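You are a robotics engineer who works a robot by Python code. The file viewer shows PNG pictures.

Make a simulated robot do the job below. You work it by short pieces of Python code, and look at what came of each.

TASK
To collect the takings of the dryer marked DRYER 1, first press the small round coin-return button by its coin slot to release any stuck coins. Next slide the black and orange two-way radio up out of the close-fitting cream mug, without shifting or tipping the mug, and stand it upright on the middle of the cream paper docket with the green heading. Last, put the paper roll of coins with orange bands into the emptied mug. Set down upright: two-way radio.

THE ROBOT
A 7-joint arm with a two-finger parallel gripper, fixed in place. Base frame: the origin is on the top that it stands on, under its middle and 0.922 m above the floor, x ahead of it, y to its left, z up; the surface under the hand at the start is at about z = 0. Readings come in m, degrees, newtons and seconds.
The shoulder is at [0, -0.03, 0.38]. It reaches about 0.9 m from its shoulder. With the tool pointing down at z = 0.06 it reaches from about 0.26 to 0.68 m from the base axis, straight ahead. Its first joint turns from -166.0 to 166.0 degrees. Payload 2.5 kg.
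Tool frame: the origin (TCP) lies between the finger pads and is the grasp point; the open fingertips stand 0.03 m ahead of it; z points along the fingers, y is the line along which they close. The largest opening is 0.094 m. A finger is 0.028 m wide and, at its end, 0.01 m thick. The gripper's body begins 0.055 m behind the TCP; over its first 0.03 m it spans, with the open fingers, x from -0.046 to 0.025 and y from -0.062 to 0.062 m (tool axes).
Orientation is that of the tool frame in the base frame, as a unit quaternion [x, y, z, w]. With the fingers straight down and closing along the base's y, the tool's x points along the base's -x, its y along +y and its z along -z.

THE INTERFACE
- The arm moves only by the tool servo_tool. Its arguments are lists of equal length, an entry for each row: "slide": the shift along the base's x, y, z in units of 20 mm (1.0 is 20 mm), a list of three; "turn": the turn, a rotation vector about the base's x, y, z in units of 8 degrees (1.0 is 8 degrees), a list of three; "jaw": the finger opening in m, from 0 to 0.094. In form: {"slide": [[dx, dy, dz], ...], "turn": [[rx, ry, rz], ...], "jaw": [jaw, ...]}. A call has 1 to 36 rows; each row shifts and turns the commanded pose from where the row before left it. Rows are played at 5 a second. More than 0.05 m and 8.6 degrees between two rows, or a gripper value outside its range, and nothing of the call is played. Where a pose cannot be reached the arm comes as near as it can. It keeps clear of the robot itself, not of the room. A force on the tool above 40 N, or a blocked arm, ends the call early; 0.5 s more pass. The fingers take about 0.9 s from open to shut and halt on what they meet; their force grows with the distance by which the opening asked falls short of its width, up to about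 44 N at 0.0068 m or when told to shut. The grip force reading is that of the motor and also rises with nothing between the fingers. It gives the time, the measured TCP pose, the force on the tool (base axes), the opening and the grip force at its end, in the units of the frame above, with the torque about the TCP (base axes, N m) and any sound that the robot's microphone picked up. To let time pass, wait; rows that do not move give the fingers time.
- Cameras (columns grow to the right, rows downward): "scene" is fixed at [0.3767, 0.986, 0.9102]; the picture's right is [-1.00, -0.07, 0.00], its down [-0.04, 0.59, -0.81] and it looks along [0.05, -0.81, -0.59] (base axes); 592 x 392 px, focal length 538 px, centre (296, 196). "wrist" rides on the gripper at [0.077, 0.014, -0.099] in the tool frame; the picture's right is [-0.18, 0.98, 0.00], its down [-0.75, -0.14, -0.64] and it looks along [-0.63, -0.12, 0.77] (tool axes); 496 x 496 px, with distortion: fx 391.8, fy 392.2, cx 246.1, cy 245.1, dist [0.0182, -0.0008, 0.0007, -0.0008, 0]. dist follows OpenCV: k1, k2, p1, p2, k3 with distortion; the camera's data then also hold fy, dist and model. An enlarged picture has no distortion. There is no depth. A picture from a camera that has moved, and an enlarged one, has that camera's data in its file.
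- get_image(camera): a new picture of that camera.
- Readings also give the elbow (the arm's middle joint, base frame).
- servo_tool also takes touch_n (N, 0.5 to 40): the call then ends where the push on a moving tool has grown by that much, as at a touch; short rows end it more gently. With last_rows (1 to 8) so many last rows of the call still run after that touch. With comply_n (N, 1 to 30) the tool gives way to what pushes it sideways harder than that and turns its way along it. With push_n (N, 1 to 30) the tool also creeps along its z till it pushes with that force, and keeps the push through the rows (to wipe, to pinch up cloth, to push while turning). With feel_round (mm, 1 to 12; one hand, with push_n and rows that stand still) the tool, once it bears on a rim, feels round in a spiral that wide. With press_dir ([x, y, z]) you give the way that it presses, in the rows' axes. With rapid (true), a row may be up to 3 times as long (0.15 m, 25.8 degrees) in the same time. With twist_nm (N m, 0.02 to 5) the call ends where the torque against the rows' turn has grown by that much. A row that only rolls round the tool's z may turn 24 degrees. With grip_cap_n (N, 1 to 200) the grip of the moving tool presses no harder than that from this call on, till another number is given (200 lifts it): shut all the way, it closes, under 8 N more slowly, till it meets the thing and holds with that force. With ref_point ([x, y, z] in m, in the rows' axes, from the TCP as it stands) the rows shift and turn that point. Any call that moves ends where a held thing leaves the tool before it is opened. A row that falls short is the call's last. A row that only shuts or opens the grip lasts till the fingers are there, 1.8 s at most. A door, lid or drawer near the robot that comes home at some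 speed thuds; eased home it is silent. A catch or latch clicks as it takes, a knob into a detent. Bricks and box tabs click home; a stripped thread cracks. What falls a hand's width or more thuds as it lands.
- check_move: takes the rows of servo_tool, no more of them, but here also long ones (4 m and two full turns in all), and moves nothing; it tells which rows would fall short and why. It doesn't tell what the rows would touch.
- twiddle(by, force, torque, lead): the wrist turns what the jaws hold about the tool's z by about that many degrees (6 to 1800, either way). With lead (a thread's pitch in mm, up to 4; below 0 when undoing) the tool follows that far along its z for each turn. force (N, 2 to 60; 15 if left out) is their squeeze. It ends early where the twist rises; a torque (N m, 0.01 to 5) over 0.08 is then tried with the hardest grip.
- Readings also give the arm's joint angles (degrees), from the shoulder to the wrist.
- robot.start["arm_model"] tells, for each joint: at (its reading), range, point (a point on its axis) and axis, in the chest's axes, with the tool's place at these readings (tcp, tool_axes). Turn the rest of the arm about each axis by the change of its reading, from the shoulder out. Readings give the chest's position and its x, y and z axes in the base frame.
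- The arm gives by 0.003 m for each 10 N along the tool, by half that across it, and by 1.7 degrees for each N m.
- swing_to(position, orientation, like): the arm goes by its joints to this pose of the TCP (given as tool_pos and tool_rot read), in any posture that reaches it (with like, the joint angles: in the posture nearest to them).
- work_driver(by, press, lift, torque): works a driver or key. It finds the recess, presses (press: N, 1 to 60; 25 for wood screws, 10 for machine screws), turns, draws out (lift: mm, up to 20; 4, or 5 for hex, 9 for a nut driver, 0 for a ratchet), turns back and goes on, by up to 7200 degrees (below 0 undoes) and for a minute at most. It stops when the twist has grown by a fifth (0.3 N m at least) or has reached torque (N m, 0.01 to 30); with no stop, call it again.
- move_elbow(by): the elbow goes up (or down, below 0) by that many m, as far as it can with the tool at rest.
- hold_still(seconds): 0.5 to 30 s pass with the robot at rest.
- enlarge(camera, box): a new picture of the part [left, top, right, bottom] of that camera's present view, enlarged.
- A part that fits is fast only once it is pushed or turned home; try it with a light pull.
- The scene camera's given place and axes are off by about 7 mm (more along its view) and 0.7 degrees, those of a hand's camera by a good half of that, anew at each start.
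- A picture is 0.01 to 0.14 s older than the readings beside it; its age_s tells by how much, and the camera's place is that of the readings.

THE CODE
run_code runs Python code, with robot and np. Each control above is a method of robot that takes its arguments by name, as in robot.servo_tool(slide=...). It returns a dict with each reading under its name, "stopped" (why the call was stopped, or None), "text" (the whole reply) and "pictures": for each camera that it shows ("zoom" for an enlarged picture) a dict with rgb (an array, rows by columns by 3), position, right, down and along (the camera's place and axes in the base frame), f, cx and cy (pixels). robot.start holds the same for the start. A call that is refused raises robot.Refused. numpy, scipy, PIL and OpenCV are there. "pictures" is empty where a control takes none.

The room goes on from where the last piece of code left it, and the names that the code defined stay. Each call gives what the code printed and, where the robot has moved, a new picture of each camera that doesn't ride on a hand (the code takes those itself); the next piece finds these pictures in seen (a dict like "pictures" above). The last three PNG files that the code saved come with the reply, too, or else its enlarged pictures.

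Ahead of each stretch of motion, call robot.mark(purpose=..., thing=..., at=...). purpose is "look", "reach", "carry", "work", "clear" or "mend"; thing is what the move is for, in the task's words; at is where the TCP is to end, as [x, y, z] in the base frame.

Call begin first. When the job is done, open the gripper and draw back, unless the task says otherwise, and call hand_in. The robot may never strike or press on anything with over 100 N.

Request:
begin()

```text
The code runs in /workdir/runs/start0.
clock: 0.0
tool_pos: [0.4644, 0.2389, 0.3174]
tool_rot: [-0.001, 1.0, 0.0, -0.001]
force: [-0.4, -0.4, 0.3]
moment: [0.0, 0.01, -0.03]
gripper_width: 0.0941
grasp_force: 0.1
joint angles: [-31.4, 35.0, -2.0, 86.3, 1.3, 58.8, 29.1]
elbow: [0.2056, 0.0943, 0.6609]
chest position: [-0.0007, 0.0002, 0.3803]
chest axes: [[1.0, 0.0, 0.0], [0.0, 1.0, 0.0], [0.0, 0.0, 1.0]]
at 0 s; pictures: scene
```

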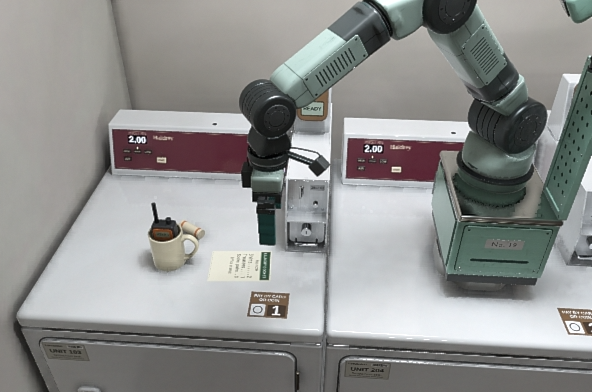

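```python
from PIL import Image
import json
print({k:v for k,v in robot.start.items() if k not in('pictures','text')})
def save(p,name,s=1):
    im=Image.fromarray(p['rgb'])
    if s!=1: im=im.resize((int(im.width*s),int(im.height*s)),Image.LANCZOS)
    im.save(name)
def info(p): return {k:v for k,v in p.items() if k!='rgb'}
w0=robot.get_image(camera='wrist')['pictures']['wrist']
print(info(w0)); save(w0,'w0.png',2)
z1=robot.enlarge(camera='scene',box=[130,190,230,290])['pictures']['zoom']; print(info(z1),z1['rgb'].shape); save(z1,'z1.png')
z2=robot.enlarge(camera='scene',box=[260,160,360,260])['pictures']['zoom']; print(info(z2)); save(z2,'z2.png')
```

```text
{'stopped': None, 'clock': 0.0, 'tool_pos': [0.4644, 0.2389, 0.3174], 'tool_rot': [-0.001, 1.0, 0.0, -0.001], 'force': [-0.4, -0.4, 0.3], 'moment': [0.0, 0.01, -0.03], 'gripper_width': 0.0941, 'grasp_force': 0.1, 'joint angles': [-31.4, 35.0, -2.0, 86.3, 1.3, 58.8, 29.1], 'elbow': [0.2056, 0.0943, 0.6609], 'chest position': [-0.0007, 0.0002, 0.3803], 'chest axes': [[1.0, 0.0, 0.0], [0.0, 1.0, 0.0], [0.0, 0.0, 1.0]], 'arm_model': {'at': [-31.43, 34.97, -1.99, 86.26, 1.33, 58.79, 29.11], 'range': [[-164.0, 164.0], [-84.0, 118.0], [-147.0, 147.0], [2.0, 147.0], [-164.0, 164.0], [-115.0, 115.0], [-172.0, 172.0]], 'point': [[0.0, -0.03, -0.11], [0.0, -0.03, 0.0], [0.0537, 0.0028, 0.0899], [0.2056, 0.0941, 0.2783], [0.2996, 0.1474, 0.2564], [0.4644, 0.2392, 0.1422], [0.4644, 0.2392, 0.0722]], 'axis': [[0.0, 0.0, -1.0], [-0.5215, 0.8533, 0.0], [0.4891, 0.2989, 0.8194], [-0.4969, 0.8676, -0.0199], [0.7473, 0.4161, -0.5181], [-0.4865, 0.8737, 0.0], [0.0, 0.0001, -1.0]], 'slides': [False, False, False, False, False, False, False], 'tcp': [0.4644, 0.2392, -0.0628], 'tool_axes': [[-1.0, 0.0, 0.0], [0.0, 1.0, 0.0001], [0.0, 0.0001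, -1.0]]}}
{'position': array([0.3876, 0.2538, 0.4166]), 'right': array([0.1847, 0.9828, 0.0011]), 'down': array([ 0.7527, -0.1422,  0.6428]), 'along': array([ 0.632 , -0.1179, -0.766 ]), 'f': 391.8, 'cx': 246.1, 'cy': 245.1, 'fy': 392.2, 'dist': array([ 0.0182, -0.0008,  0.0007, -0.0008,  0.    ]), 'model': 'radial', 'age_s': 0.033}
{'position': array([0.3767, 0.986 , 0.9102]), 'right': array([-0.9977, -0.0677,  0.    ]), 'down': array([-0.0399,  0.589 , -0.8071]), 'along': array([ 0.0546, -0.8053, -0.5904]), 'f': 2110.9, 'cx': 750.7, 'cy': 23.5, 'age_s': 0.061} (392, 592, 3)
{'position': array([0.3767, 0.986 , 0.9102]), 'right': array([-0.9977, -0.0677,  0.    ]), 'down': array([-0.0399,  0.589 , -0.8071]), 'along': array([ 0.0546, -0.8053, -0.5904]), 'f': 2110.9, 'cx': 241.1, 'cy': 141.1, 'age_s': 0.061}
at 0 s; pictures: w0.png, z1.png, z2.png
```

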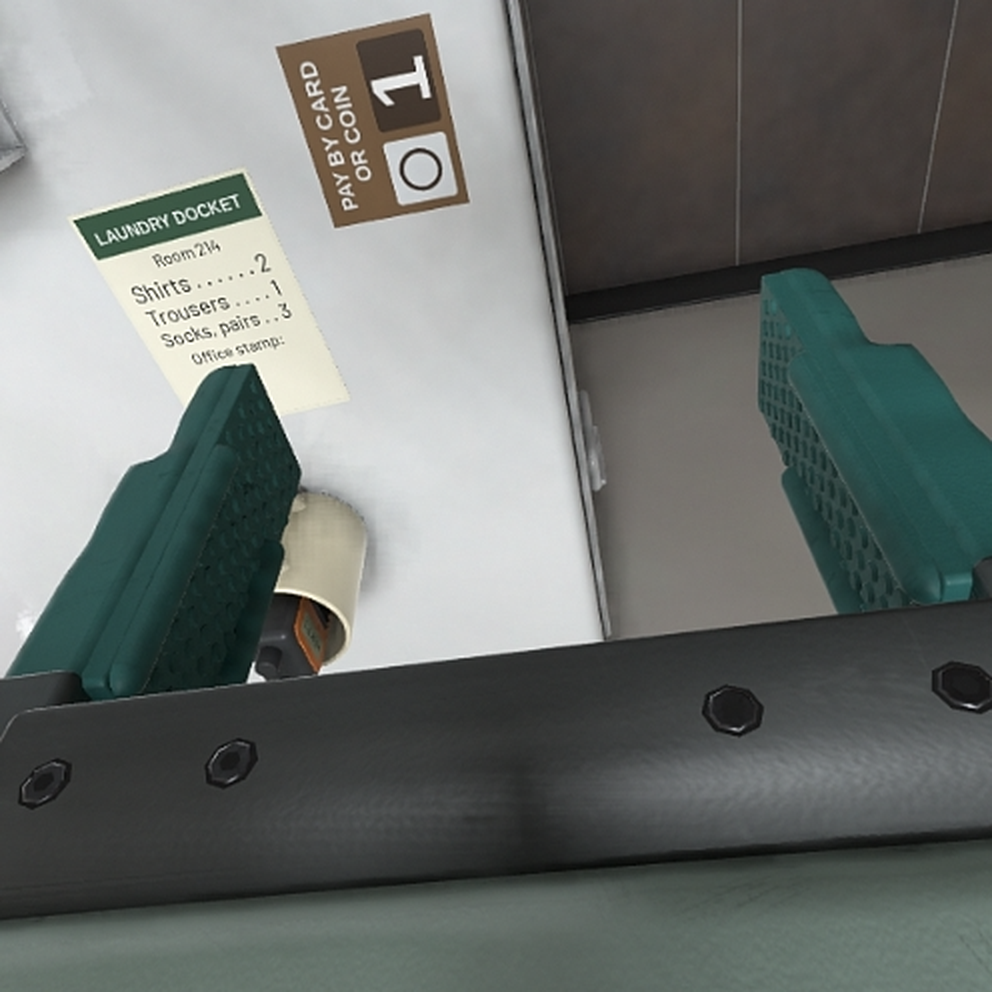

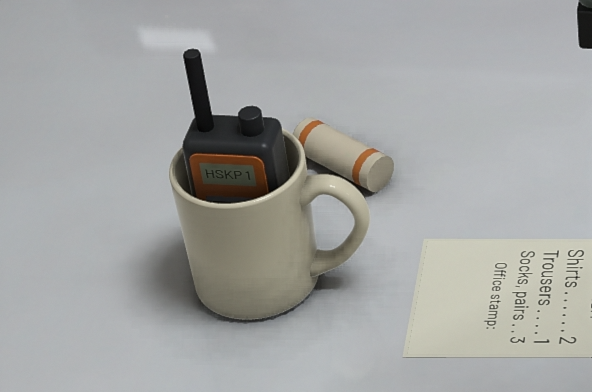

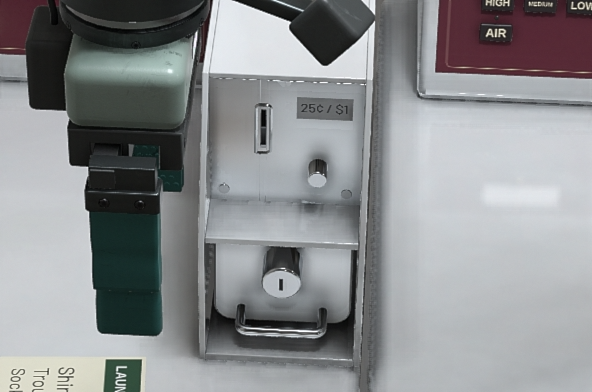

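```python
def zoom(cam,box,name=None,s=1):
    p=robot.enlarge(camera=cam,box=box)['pictures']['zoom']
    if name: save(p,name,s)
    return p
a=zoom('scene',[90,90,350,260],'a.png',2)
b=zoom('scene',[330,60,592,360],'b.png',2)
c=zoom('scene',[10,250,340,392],'c.png',2)
```

```text
at 0 s; pictures: a.png, b.png, c.png
```

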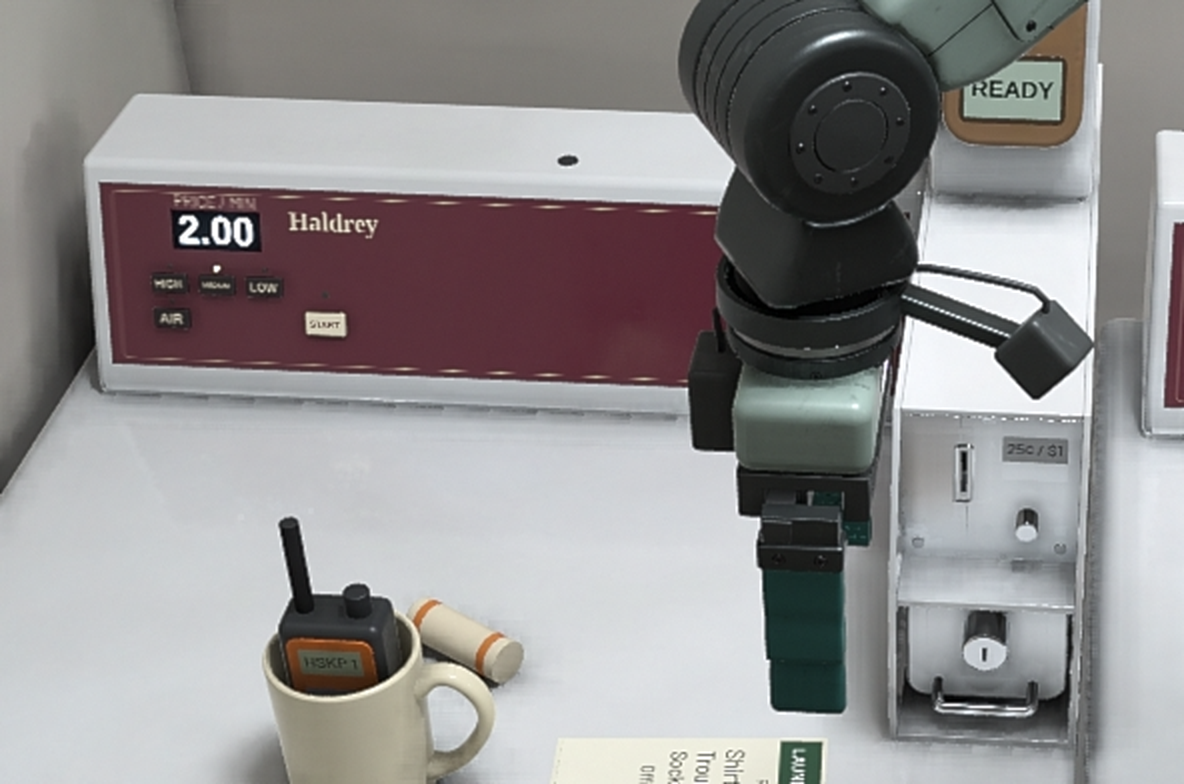

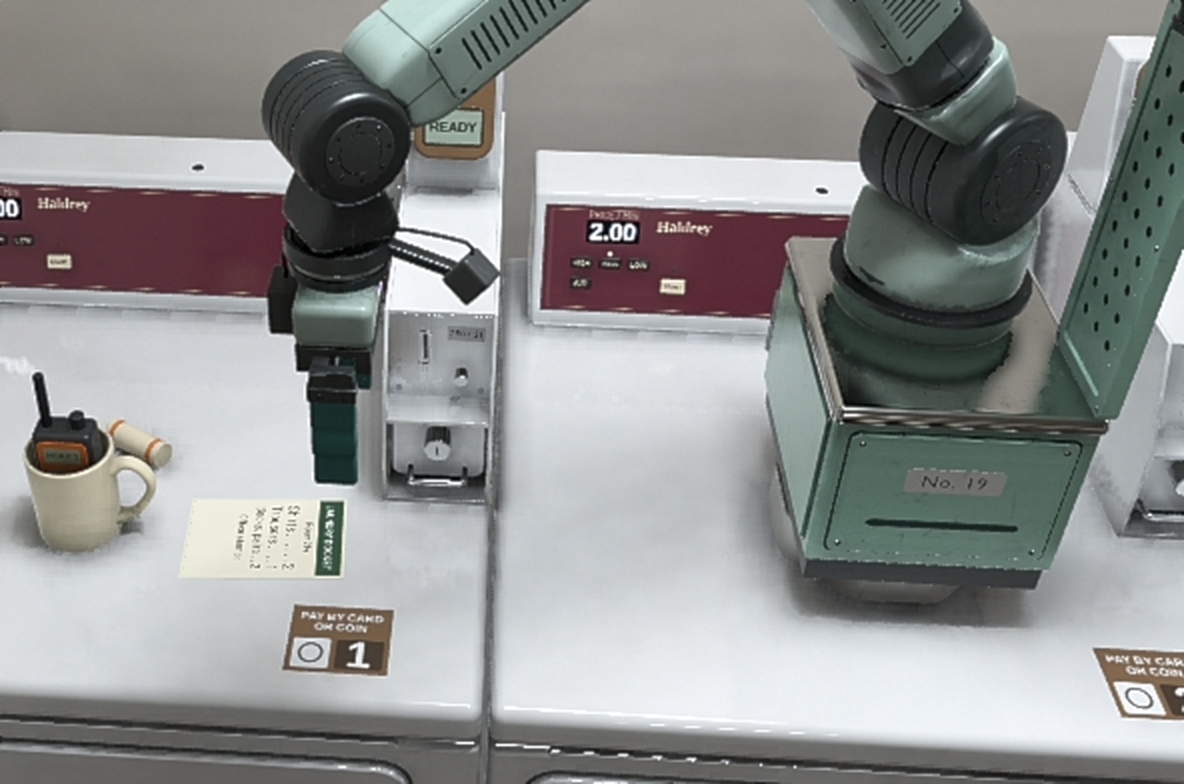

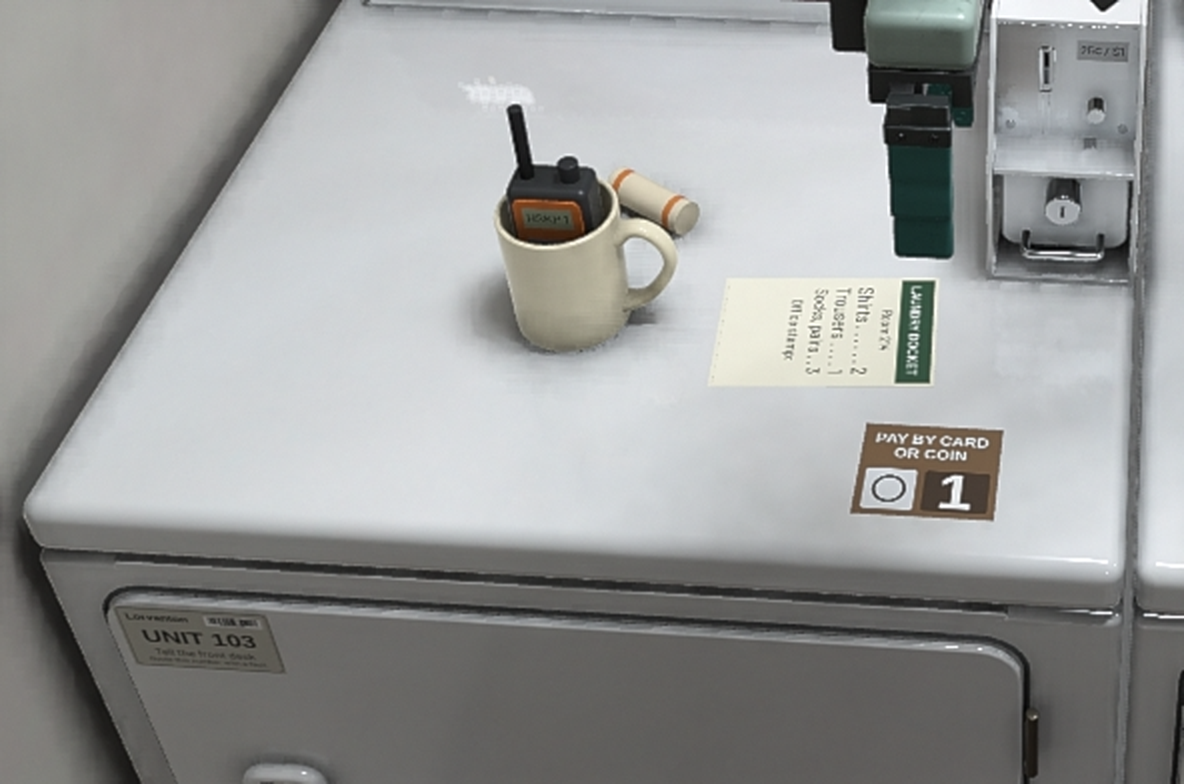

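```python
import cv2
from scipy.spatial.transform import Rotation as R
def ray(p,u,v):
    fy=p.get('fy',p['f'])
    if p.get('dist') is not None:
        K=np.array([[p['f'],0,p['cx']],[0,fy,p['cy']],[0,0,1.]])
        x,y=cv2.undistortPoints(np.array([[[u,v]]],float),K,np.array(p['dist']))[0,0]
    else: x=(u-p['cx'])/p['f']; y=(v-p['cy'])/fy
    d=np.array(p['along'])+x*np.array(p['right'])+y*np.array(p['down'])
    return np.array(p['position']),d/np.linalg.norm(d)
def onz(p,u,v,z=0):
    o,d=ray(p,u,v); return o+d*(z-o[2])/d[2]
def ony(p,u,v,y=0):
    o,d=ray(p,u,v); return o+d*(y-o[1])/d[1]
def proj(p,X):
    d=np.array(X)-np.array(p['position']); z=d@p['along']; x=d@p['right']/z; y=d@p['down']/z
    if p.get('dist') is not None:
        k1,k2,p1,p2,k3=p['dist']; r2=x*x+y*y; k=1+k1*r2+k2*r2*r2
        x,y=x*k+2*p1*x*y+p2*(r2+2*x*x), y*k+p1*(r2+2*y*y)+2*p2*x*y
    return np.array([p['cx']+p['f']*x,p['cy']+p.get('fy',p['f'])*y]).T
def tri(*rays):
    A=np.zeros((3,3));b=np.zeros(3)
    for o,d in rays:
        M=np.eye(3)-np.outer(d,d);A+=M;b+=M@o
    X=np.linalg.solve(A,b)
    return X,[round(float(np.linalg.norm(np.cross(X-o,d))),4) for o,d in rays]
np.set_printoptions(precision=4,suppress=True)
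sd=zoom('scene',[200,240,300,325],'a.png',2)
wd=zoom('wrist',[20,0,250,230],'b.png',2)
wm=zoom('wrist',[100,235,210,345],'c.png',2)
print(info(sd),info(wd),info(wm))
```

```text
{'position': array([0.3767, 0.986 , 0.9102]), 'right': array([-0.9977, -0.0677,  0.    ]), 'down': array([-0.0399,  0.589 , -0.8071]), 'along': array([ 0.0546, -0.8053, -0.5904]), 'f': 2483.5, 'cx': 508.1, 'cy': -202.9, 'age_s': 0.061} {'position': array([0.3876, 0.2538, 0.4166]), 'right': array([0.1847, 0.9828, 0.0011]), 'down': array([ 0.7527, -0.1422,  0.6428]), 'along': array([ 0.632 , -0.1179, -0.766 ]), 'f': 850.5, 'cx': 487.2, 'cy': 528.4, 'age_s': 0.033} {'position': array([0.3876, 0.2538, 0.4166]), 'right': array([0.1847, 0.9828, 0.0011]), 'down': array([ 0.7527, -0.1422,  0.6428]), 'along': array([ 0.632 , -0.1179, -0.766 ]), 'f': 1770.8, 'cx': 658.3, 'cy': 45.7, 'age_s': 0.033}
at 0 s; pictures: a.png, b.png, c.png
```

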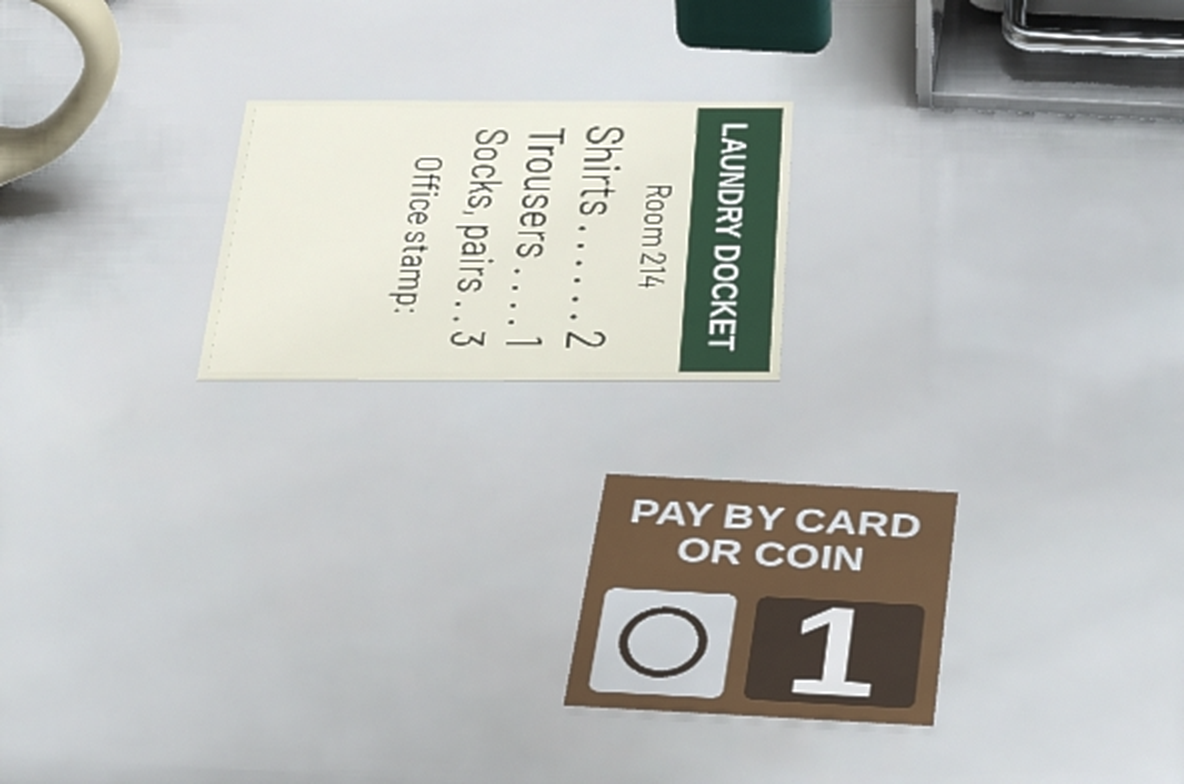

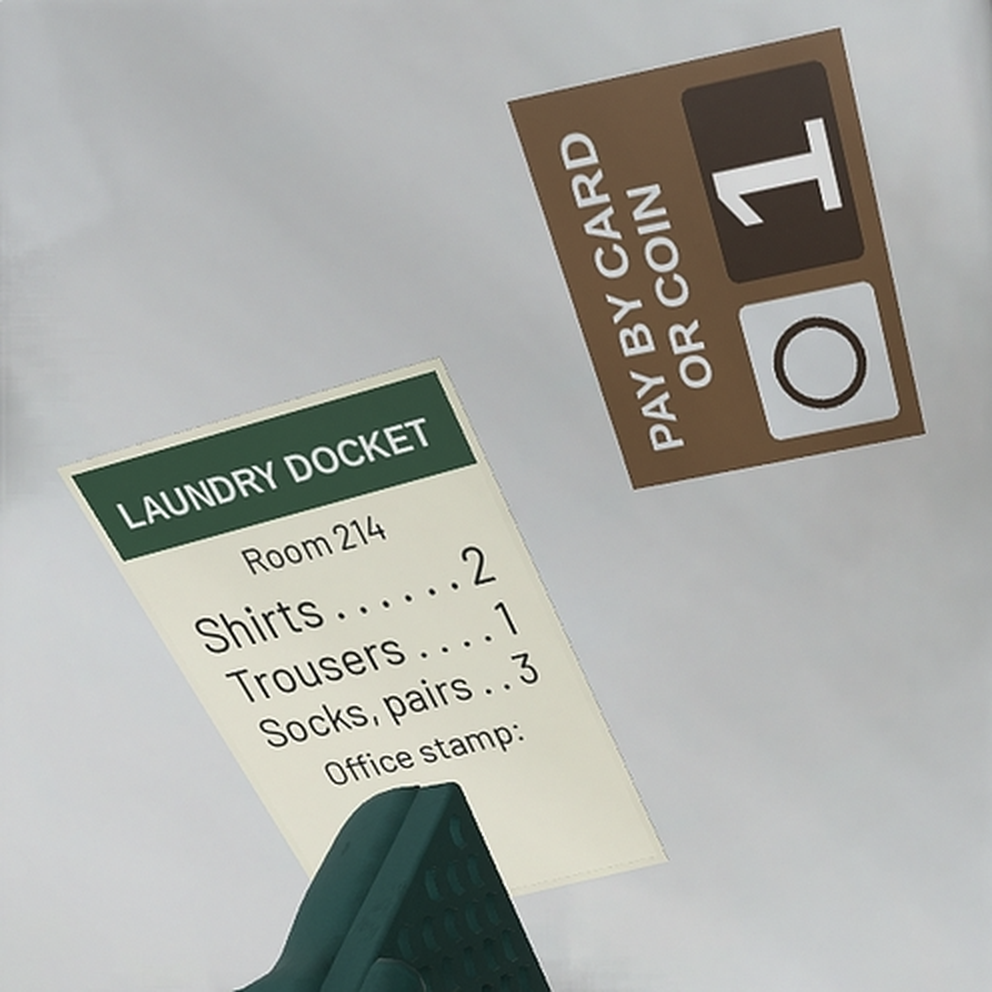

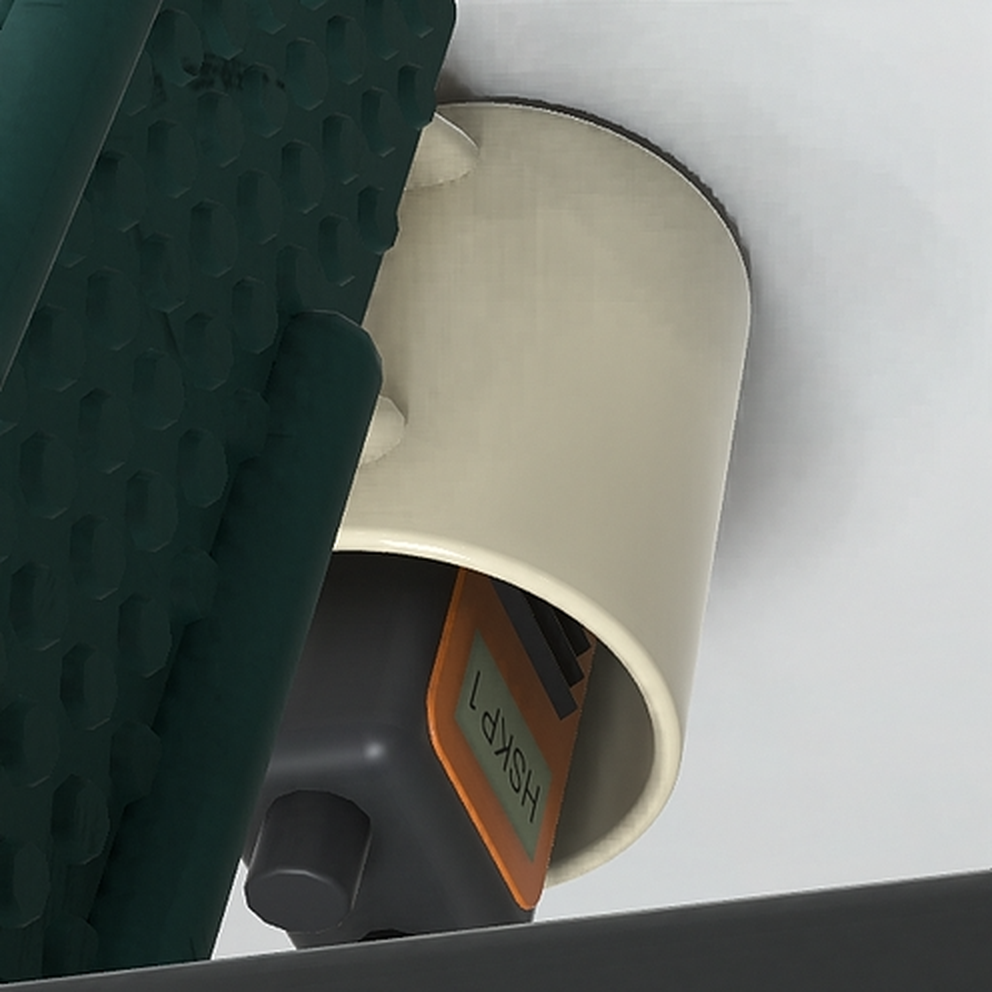

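```python
def h(u,v,s=2): return ((u+.5)/s-.5,(v+.5)/s-.5)
pairs={'d_head_back':((794,102),(57,467)),'d_head_front':((779,379),(441,357)),'d_foot_front':((197,379),(668,861)),
's1':((606,474),(633,489)),'s2':((958,493),(508,102)),'s3':((933,725),(840,28)),'s4':((564,705),(925,433)),
'g1':((783,108),(72,475)),'g2':((769,371),(436,371)),'g3':((679,371),(476,462)),'g4':((698,108),(123,561))}
for k,(s_,w_) in pairs.items():
    print(k,onz(sd,*h(*s_)),onz(wd,*h(*w_)),tri(ray(sd,*h(*s_)),ray(wd,*h(*w_))))
print(onz(sd,*h(248,101)))
sb=zoom('scene',[270,170,345,255],'a.png',2)
sm=zoom('scene',[140,198,215,275],'b.png',2)
sb2=zoom('scene',[285,175,335,225],'c.png',2)
```

```text
d_head_back [ 0.5056 -0.0179 -0.    ] [0.5017 0.0017 0.    ] (array([0.4975, 0.0181, 0.0302]), [0.004, 0.004])
d_head_front [0.4985 0.0869 0.    ] [0.4943 0.1052 0.    ] (array([0.4917, 0.1129, 0.0245]), [0.0036, 0.0036])
d_foot_front [0.6467 0.097  0.    ] [0.6413 0.1156 0.    ] (array([0.6369, 0.1182, 0.0167]), [0.0053, 0.0053])
s1 [0.5381 0.1228 0.    ] [0.5334 0.14   0.    ] (array([0.5306, 0.1441, 0.02  ]), [0.0041, 0.0041])
s2 [ 0.4498  0.1233 -0.    ] [0.4462 0.1401 0.    ] (array([0.4454, 0.1461, 0.0235]), [0.0025, 0.0025])
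s3 [0.45  0.198 0.   ] [0.446  0.2142 0.    ] (array([0.4458, 0.2159, 0.02  ]), [0.0026, 0.0026])
s4 [0.538  0.1978 0.    ] [0.5333 0.2145 0.    ] (array([0.531 , 0.2153, 0.0179]), [0.0039, 0.0039])
g1 [ 0.5083 -0.0153  0.    ] [0.5043 0.0043 0.    ] (array([0.5001, 0.0201, 0.0296]), [0.0041, 0.0041])
g2 [0.5013 0.0843 0.    ] [0.4972 0.1028 0.    ] (array([0.4944, 0.1106, 0.0248]), [0.0037, 0.0037])
g3 [0.5243 0.0858 0.    ] [0.5197 0.104  0.    ] (array([0.5167, 0.1108, 0.0228]), [0.0041, 0.0041])
g4 [ 0.5314 -0.0137  0.    ] [ 0.5273  0.0055 -0.    ] (array([0.5227, 0.019 , 0.0267]), [0.0044, 0.0044])
[ 0.654  -0.0082  0.    ]
at 0 s; pictures: a.png, b.png, c.png
```

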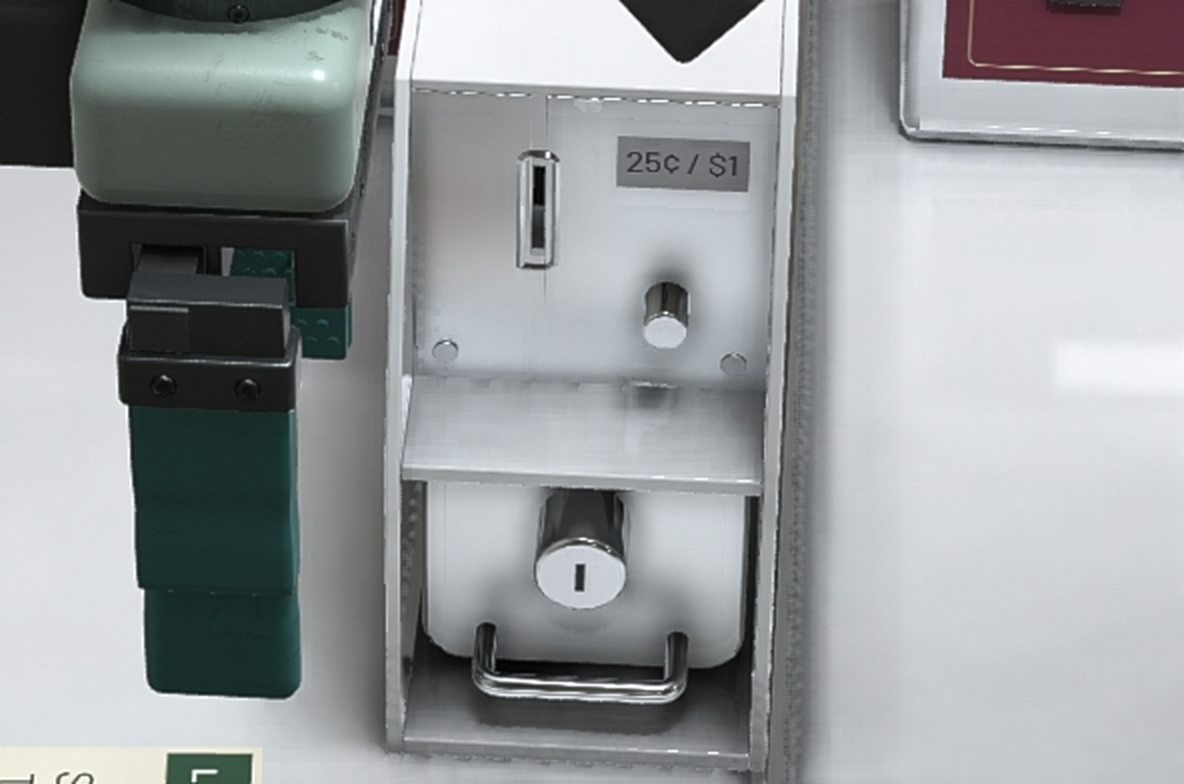

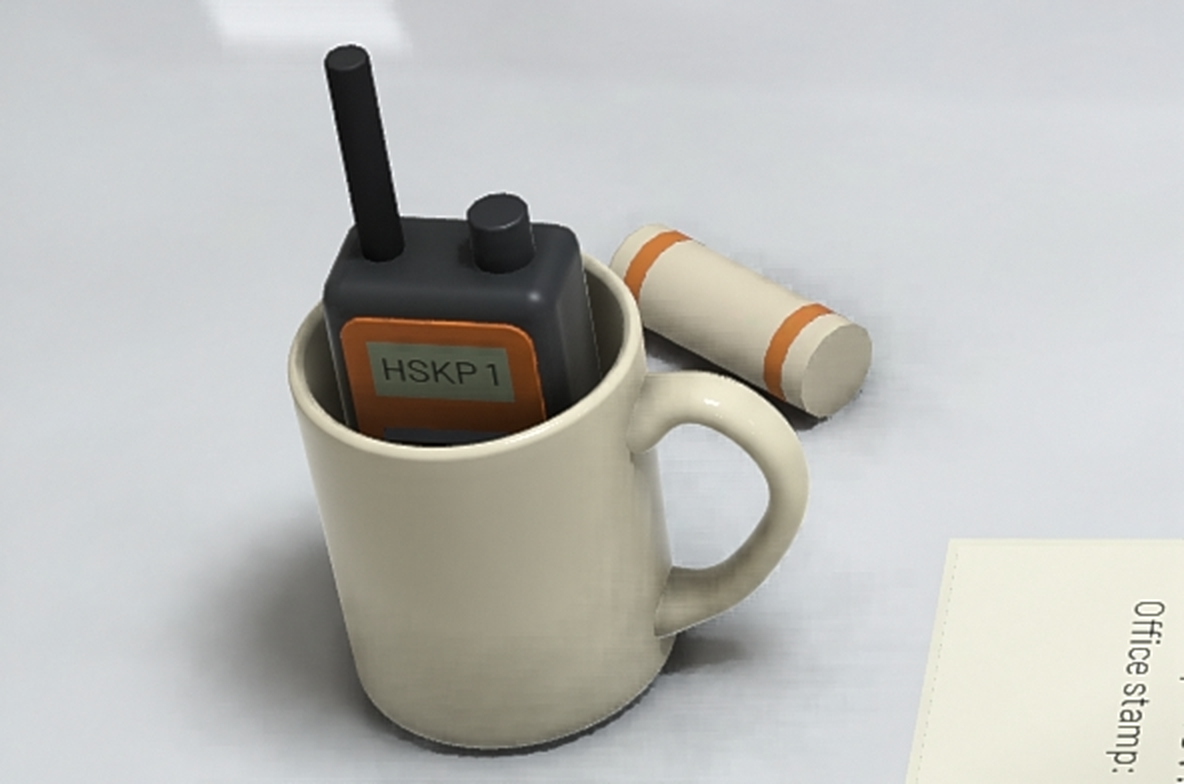

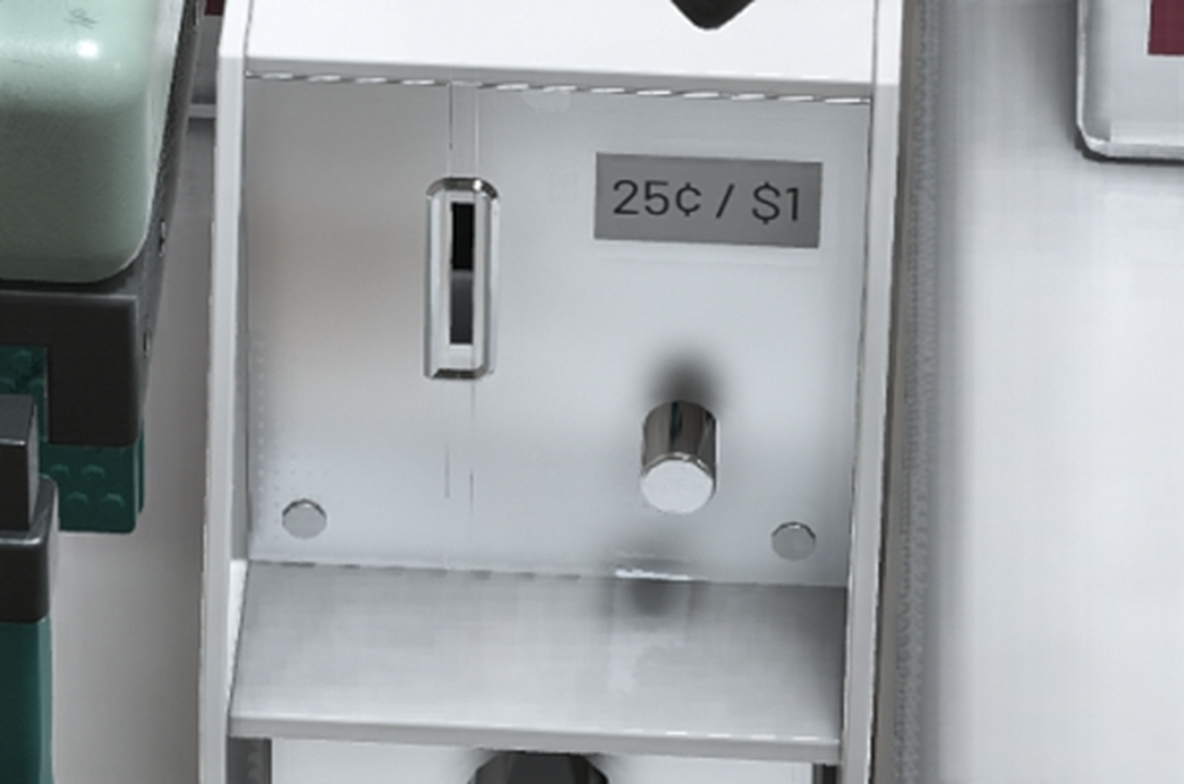

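```python
from scipy.optimize import least_squares
OBS=[] # (name,cam,pic,u,v,sigma_px)
PLANE={} # name -> z prior
def add(name,cam,pic,uv,s=2,sig=1.0): OBS.append((name,cam,pic,*h(*uv,s),sig))
for k,(s_,w_) in pairs.items():
    add(k,'s',sd,s_);add(k,'w',wd,w_);PLANE[k]=0.0005
def corr(p,e):
    M=np.array([p['right'],p['down'],p['along']]).T
    U,_,Vt=np.linalg.svd(M);M=U@Vt
    M2=M@R.from_rotvec(e[3:]).as_matrix()
    q=dict(p);q['position']=np.array(p['position'])+M@e[:3];q['right'],q['down'],q['along']=M2.T
    return q
E={'s':np.zeros(6),'w':np.zeros(6)}
KNOWN={}
def BA(verbose=True):
    names=sorted(set(o[0] for o in OBS))
    X0=[]
    for n in names:
        rs=[ray(corr(o[2],E[o[1]]),o[3],o[4]) for o in OBS if o[0]==n]
        if n in KNOWN: X0.append(KNOWN[n][0])
        elif n in PLANE: o,d=rs[0];X0.append(o+d*(PLANE[n]-o[2])/d[2])
        else: X0.append(tri(*rs)[0])
    idx={n:i for i,n in enumerate(names)}
    def res(x):
        e={'s':x[:6],'w':x[6:12]};P=x[12:].reshape(-1,3);r=[];cache={}
        for n,c,p,u,v,sg in OBS:
            if id(p) not in cache: cache[id(p)]=corr(p,e[c])
            sg2=np.hypot(sg*0.6,p['f']*0.0006)
            r+=list((proj(cache[id(p)],P[idx[n]])-[u,v])/sg2)
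        for n,z in PLANE.items():
            if n in idx: r.append((P[idx[n]][2]-z)/0.0015)
        for n,(X,sg) in KNOWN.items():
            if n in idx: r+=list((P[idx[n]]-X)/sg)
        r+=list(x[:3]/[.005,.005,.009])+list(x[3:6]/np.radians(.5))+list(x[6:9]/.003)+list(x[9:12]/np.radians(.3))
        return np.array(r)
    s=least_squares(res,np.r_[E['s'],E['w'],np.ravel(X0)],x_scale=0.01,loss='soft_l1',f_scale=2)
    E['s']=s.x[:6];E['w']=s.x[6:12]
    P={n:s.x[12:].reshape(-1,3)[idx[n]] for n in names}
    r=res(s.x)
    if verbose:
        print('s',E['s'][:3],np.degrees(E['s'][3:]),'w',E['w'][:3],np.degrees(E['w'][3:]),'rms',np.sqrt(np.mean(r**2)))
        for i,o in enumerate(OBS):
            if np.abs(r[2*i:2*i+2]).max()>2.5: print('  big',o[0],o[1],r[2*i:2*i+2])
    return P
# radio screen corners
for n,s_,w_ in [('scr_tl',(367,342),(533,862)),('scr_tr',(508,348),(453,718)),('scr_br',(515,402),(478,629)),('scr_bl',(377,395),(553,770)),('knob',(497,211),(298,890))]:
    add(n,'s',sm,s_);add(n,'w',wm,w_)
# near finger tip middle (outer face lower edge)
add('ftip0','s',sb,(223,696),sig=2);KNOWN['ftip0']=(np.array([0.4644,0.2389+0.047+0.008,0.3174-0.03]),np.array([.0007,.003,.0015]))
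P=BA()
for k,v in P.items(): print(k,v)
S=lambda p:corr(p,E['s']); W=lambda p:corr(p,E['w'])
bl=onz(S(sb),*h(386,750));br=onz(S(sb),*h(768,769));print('box bottom',bl,br)
yb=(bl[1]+br[1])/2
s1_=ony(S(sb),*h(402,464),yb);s2_=ony(S(sb),*h(760,484),yb);print('shelf front',s1_,s2_)
s3_=onz(S(sb),*h(410,376),s1_[2]);s4_=onz(S(sb),*h(765,391),s2_[2]);print('shelf back',s3_,s4_)
yp=s3_[1]
print('top',ony(S(sb),*h(413,88),yp),ony(S(sb),*h(779,103),yp))
bb=ony(S(sb),*h(668,298),yp);print('btn base',bb,'face',onz(S(sb),*h(666,330),bb[2]), 'dia',ony(S(sb),*h(644,330),yp)-ony(S(sb),*h(688,330),yp))
print('lock',ony(S(sb),*h(580,577),yb))
```

```text
s [0.0054 0.0016 0.0012] [-0.3879  0.1261 -0.1811] w [-0.0032 -0.0024 -0.0029] [ 0.1648 -0.2532  0.0764] rms 0.33032928662236893
d_foot_front [0.6348 0.1115 0.0005]
d_head_back [ 0.4951 -0.0022  0.0004]
d_head_front [0.4881 0.1015 0.0007]
ftip0 [0.4647 0.296  0.2871]
g1 [0.4977 0.0004 0.0004]
g2 [0.4909 0.0991 0.0008]
g3 [0.5135 0.1003 0.0005]
g4 [0.5207 0.0016 0.0003]
knob [0.7241 0.0514 0.1323]
s1 [0.5274 0.1362 0.0003]
s2 [0.4401 0.1365 0.0004]
s3 [0.4401 0.2107 0.0008]
s4 [0.5273 0.2107 0.0007]
scr_bl [0.7527 0.0692 0.0922]
scr_br [0.7211 0.0694 0.0931]
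scr_tl [0.7527 0.0692 0.1084]
scr_tr [0.7206 0.0692 0.1091]
box bottom [ 0.4621 -0.0039  0.    ] [ 0.3592 -0.0038 -0.    ]
shelf front [ 0.4572 -0.0039  0.0997] [ 0.365  -0.0039  0.0985]
shelf back [ 0.4581 -0.0406  0.0997] [ 0.3646 -0.0425  0.0985]
top [ 0.4568 -0.0406  0.1921] [ 0.3645 -0.0406  0.1922]
btn base [ 0.3908 -0.0406  0.1292] face [ 0.3908 -0.0269  0.1292] dia [ 0.0114  0.     -0.0006]
lock [ 0.4108 -0.0039  0.0644]
at 0 s; pictures: none, as the robot has not moved
```

```python
from PIL import ImageDraw
def circ(c,r,n=(0,0,1),N=72):
    n=np.array(n,float);n/=np.linalg.norm(n);a=np.cross(n,[0.3,0.5,0.8]);a/=np.linalg.norm(a);b=np.cross(n,a)
    t=np.linspace(0,2*np.pi,N);return np.array(c)+r*(np.outer(np.cos(t),a)+np.outer(np.sin(t),b))
def draw(p,curves,name,s=2):
    im=Image.fromarray(p['rgb']);im=im.resize((im.width*s,im.height*s),Image.LANCZOS);d=ImageDraw.Draw(im)
    for c in curves:
        c=np.atleast_2d(c);q=(proj(p,c)+.5)*s-.5
        if len(c)==1: d.ellipse([q[0,0]-3,q[0,1]-3,q[0,0]+3,q[0,1]+3],outline=(255,0,0))
        else: d.line([tuple(x) for x in q],fill=(255,0,0),width=1)
    im.save(name)
def dist_curve(p,C,uv,s=2):
    q=proj(p,C);u=np.array(h(*uv,s));a=q[:-1];b=q[1:];t=np.clip(((u-a)*(b-a)).sum(1)/((b-a)**2).sum(1),0,1)
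    return np.min(np.linalg.norm(a+t[:,None]*(b-a)-u,axis=1))
rim_s=[(289,372),(300,330),(320,303),(590,254),(625,283),(643,330),(620,390),(560,432),(450,460),(370,450),(310,415)]
rim_w=[(345,528),(450,540),(560,583),(640,655),(682,750),(660,825),(600,872),(552,888)]
def f(x):
    C=circ(x[:3],x[3],N=200)
    return [dist_curve(S(sm),C,u) for u in rim_s]+[dist_curve(W(wm),C,u) for u in rim_w]
s=least_squares(f,[0.737,0.052,0.095,0.04],x_scale=.01);print('rim',s.x,np.round(s.fun,1));RIM=s.x
print('base front',onz(S(sm),*h(505,750)))
print('antenna top',ony(S(sm),*h(347,57),0.052),'base',ony(S(sm),*h(382,250),0.052),'knob base',ony(S(sm),*h(504,254),0.052))
for r_ in (0.013,):
    e1=onz(S(sm),*h(838,369),r_);print('roll near',e1)
    print('top edge',onz(S(sm),*h(665,225),r_*1.7),onz(S(sm),*h(858,323),r_*1.7))
cap=[(857,323),(871,345),(868,378),(848,405),(820,416),(803,396),(806,361),(828,331)]
def f(x):
    C=circ([x[0],x[1],x[2]],x[2],[np.cos(x[3]),np.sin(x[3]),0],N=200)
    return [dist_curve(S(sm),C,u) for u in cap]
s=least_squares(f,[e1[0],e1[1],0.013,-0.7],x_scale=[.01,.01,.01,1]);print(s.x,np.degrees(s.x[3]),np.round(s.fun,1))
c0=s.x[:3].copy();ang=np.radians(-38);ax=np.array([np.cos(ang),np.sin(ang),0])
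draw(S(sm),[circ(RIM[:3],RIM[3]),circ([*RIM[:2],0],RIM[3]),circ(c0,c0[2],ax),circ(c0+0.075*ax,c0[2],ax)],'a.png')
DK=[P['d_foot_front'],P['d_head_back'],P['d_head_front'],onz(S(sd),*h(248,101))];print('docket',np.mean(DK,0))
```

```text
rim [0.7361 0.0529 0.0952 0.0396] [0.1 0.6 0.8 0.9 1.6 0.  2.5 1.5 1.  0.1 0.6 1.  0.8 0.2 3.5 1.3 1.9 1.8
 0.3]
base front [0.7316 0.087  0.    ]
antenna top [0.7516 0.052  0.1758] base [0.7521 0.052  0.1209] knob base [0.7241 0.052  0.1214]
roll near [ 0.6781 -0.0382  0.013 ]
top edge [ 0.7307 -0.0803  0.0221] [ 0.6736 -0.0456  0.0221]
[ 0.6783 -0.0384  0.0128 -0.5582] -31.983843442239507 [0.4 1.  1.  0.7 0.3 1.  0.8 0.9]
docket [0.565  0.0547 0.0004]
at 0 s; pictures: a.png
```

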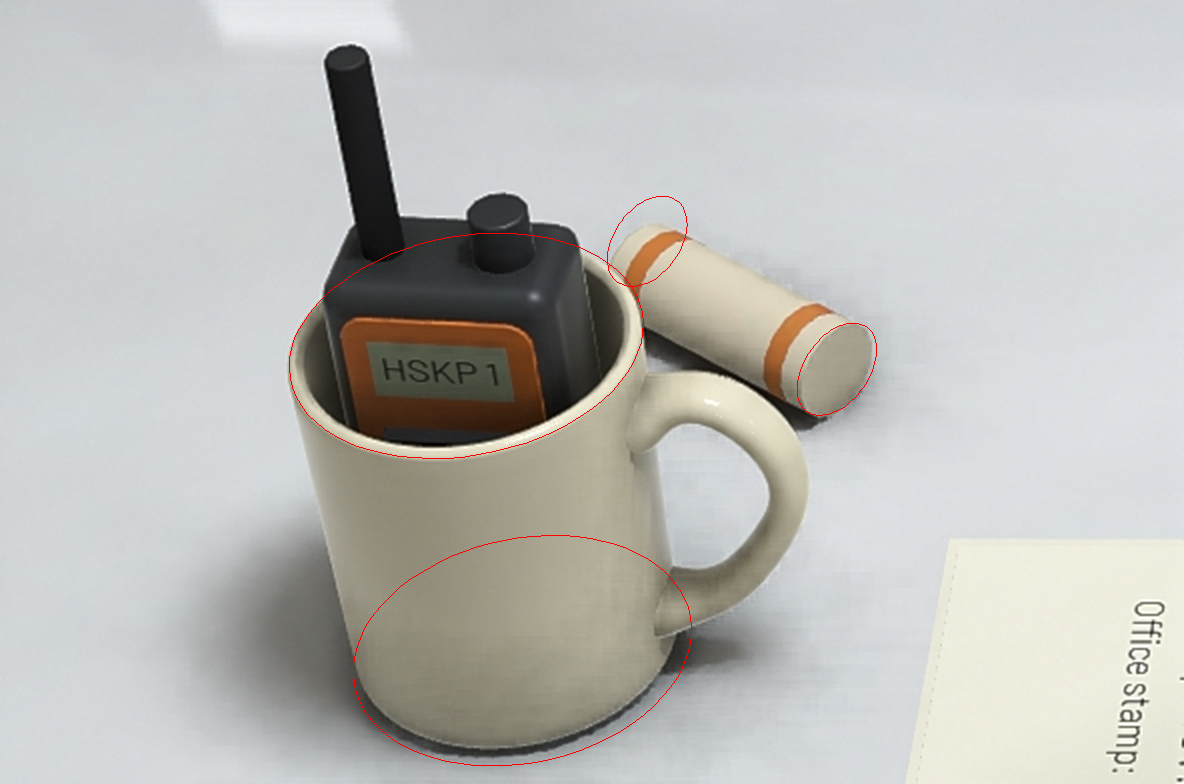

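```python
from scipy.spatial.transform import Slerp
from scipy.interpolate import CubicSpline, PchipInterpolator
ST={'r':robot.start}
def cur(): r=ST['r'];return np.array(r['tool_pos']),R.from_quat(r['tool_rot'])
R0=R.from_quat([0,1,0,0])
def Rx(a): return R.from_euler('x',a,degrees=True)
def Ry(a): return R.from_euler('y',a,degrees=True)
def Rz(a): return R.from_euler('z',a,degrees=True)
JAW=[0.094]
def rows_from(ps,rs,js):
    ps=np.array(ps)
    return dict(slide=(np.diff(ps,axis=0)/0.02).tolist(),turn=[(np.degrees((rs[i+1]*rs[i].inv()).as_rotvec())/8).tolist() for i in range(len(ps)-1)],jaw=[float(np.clip(j,0,0.094)) for j in js[1:]])
def plan(wps,v=0.03,w=6.5,start=None,ease=True,nmin=2):
    p0,r0=start if start else cur()
    ps=[p0]+[np.array(x[0],float) for x in wps];rs=[r0]+[x[1] for x in wps];js=[JAW[0]]+[x[2] for x in wps]
    T=np.r_[0,np.cumsum([max(np.linalg.norm(ps[i+1]-ps[i])/v,np.degrees((rs[i+1]*rs[i].inv()).magnitude())/w,1e-3) for i in range(len(wps))])]
    sp=PchipInterpolator(T,np.array(ps));sl=Slerp(T,R.concatenate(rs))
    n=max(nmin,int(np.ceil(T[-1]))+(2 if ease else 0))
    wt=np.array([min(1,(i+1)/3,(n-i)/3) if ease else 1 for i in range(n)]);t=np.clip(np.r_[0,np.cumsum(wt)]/wt.sum()*T[-1],0,T[-1])
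    PL['p']=sp(t);PL['r']=sl(t);PL['j']=np.interp(t,T,js)
    return rows_from(PL['p'],PL['r'],PL['j'])
PL={}
def show(r):
    print({k:r.get(k) for k in('stopped','clock','tool_pos','tool_rot','force','moment','gripper_width','grasp_force','joint angles','elbow')})
    known=('clock','tool_pos','tool_rot','force:','moment','gripper_width','grasp_force','joint angles','elbow','chest')
    ex=[l for l in r['text'].split('\n') if l and not l.startswith(known)]
    if ex: print(ex)
def go(rows,**k):
    r=robot.servo_tool(**rows,**k);ST['r']=r;JAW[0]=rows['jaw'][-1];show(r);return r
BTN=np.array([0.3908,-0.027,0.1292])
Rb=Rx(-72)*R0
zb=Rb.apply([0,0,1]);print(zb)
pre=BTN+[0,0.055,-0.002]-0.03*zb
rows=plan([(pre,Rb,0.0)],v=0.028,w=7);print(pre,len(rows['jaw']))
print(robot.check_move(**rows)['text'])
```

```text
[ 0.     -0.9511 -0.309 ]
[0.3908 0.0565 0.1365] 13
every row is in reach
at 0 s; pictures: scene
```

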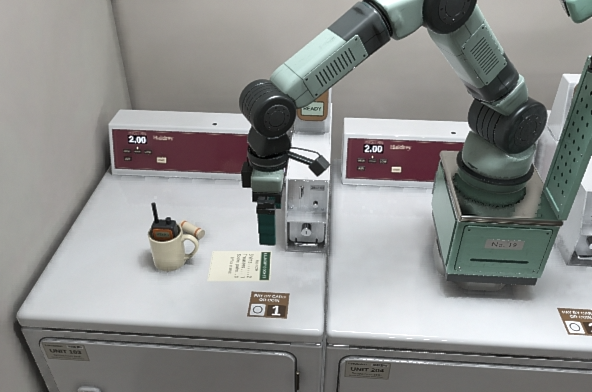

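```python
robot.mark(purpose='reach',thing='coin-return button',at=pre.tolist())
r=go(rows)
w1=robot.get_image(camera='wrist')['pictures']['wrist']
draw(W(w1),[circ(BTN,0.0057,(0,1,0))],'a.png')
s1=zoom('scene',[240,50,380,200],'b.png',2)
```

```text
{'stopped': None, 'clock': 3.0, 'tool_pos': [0.3896, 0.0568, 0.1376], 'tool_rot': [-0.002, 0.809, -0.588, 0.003], 'force': [0.2, 0.4, -0.4], 'moment': [0.01, -0.02, -0.01], 'gripper_width': 0.0, 'grasp_force': 34.0, 'joint angles': [-54.8, 69.3, -25.2, 97.3, -32.0, 69.3, 60.9], 'elbow': [0.2159, 0.2497, 0.4826]}
["joints allow a turn about the tool's z of: [170.0, -260.0]"]
at 3 s; pictures: scene, a.png, b.png
```

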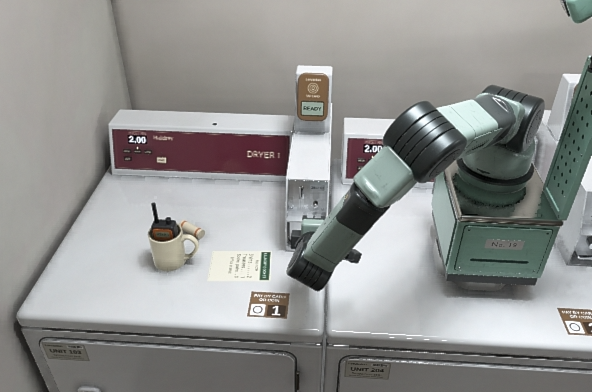

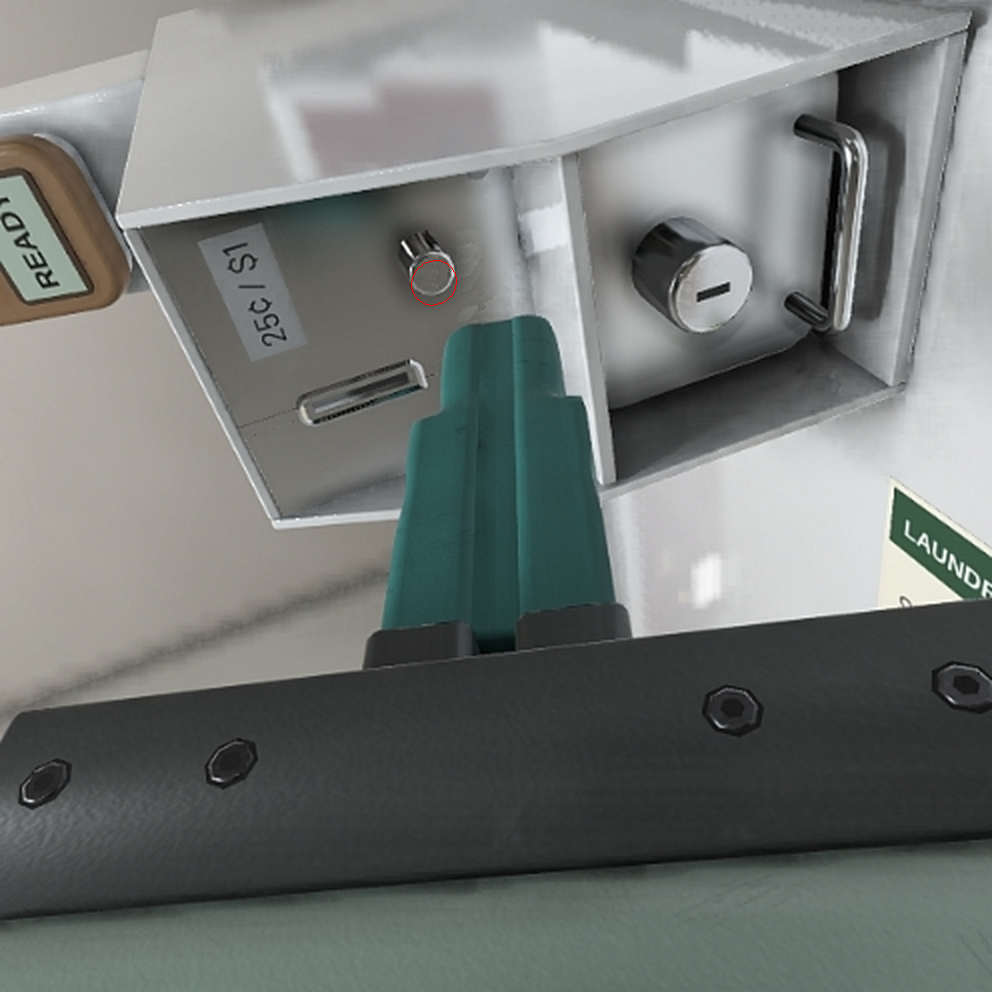

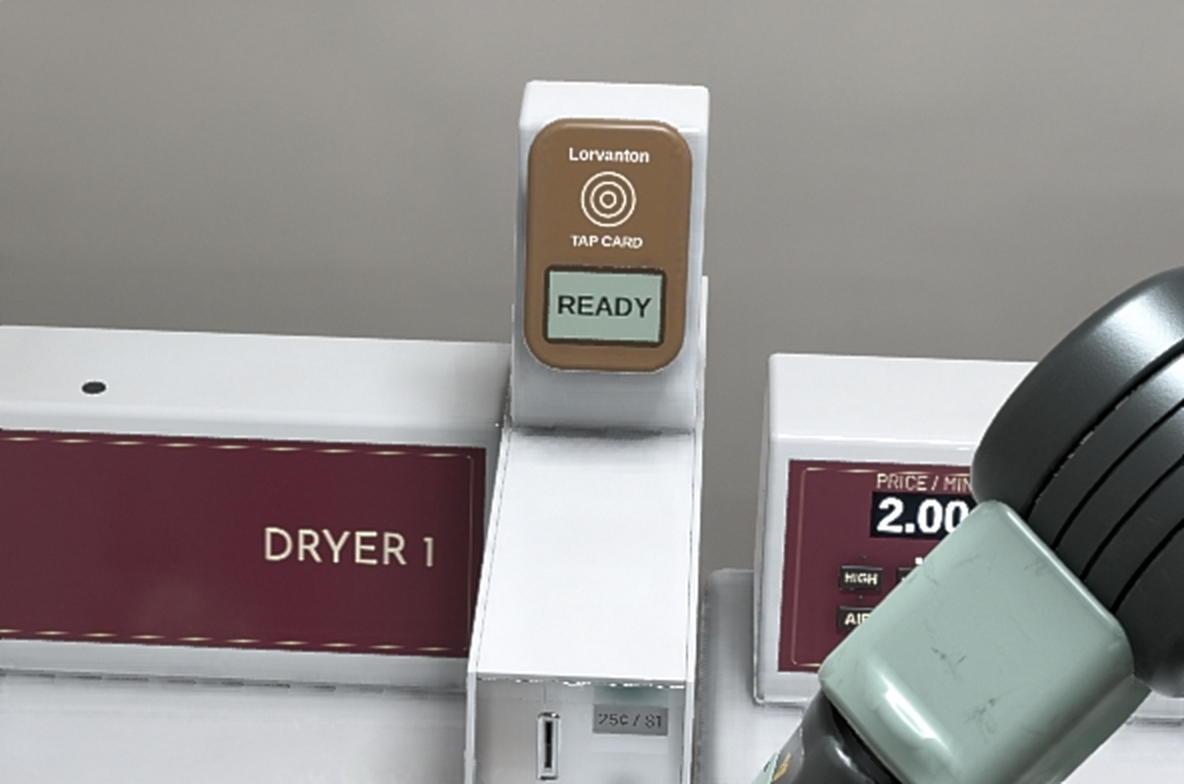

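```python
wb=zoom('wrist',[85,70,305,290],'a.png',2)
wb2=zoom('wrist',[190,105,290,205],'b.png',2)
```

```text
at 3 s; pictures: a.png, b.png
```

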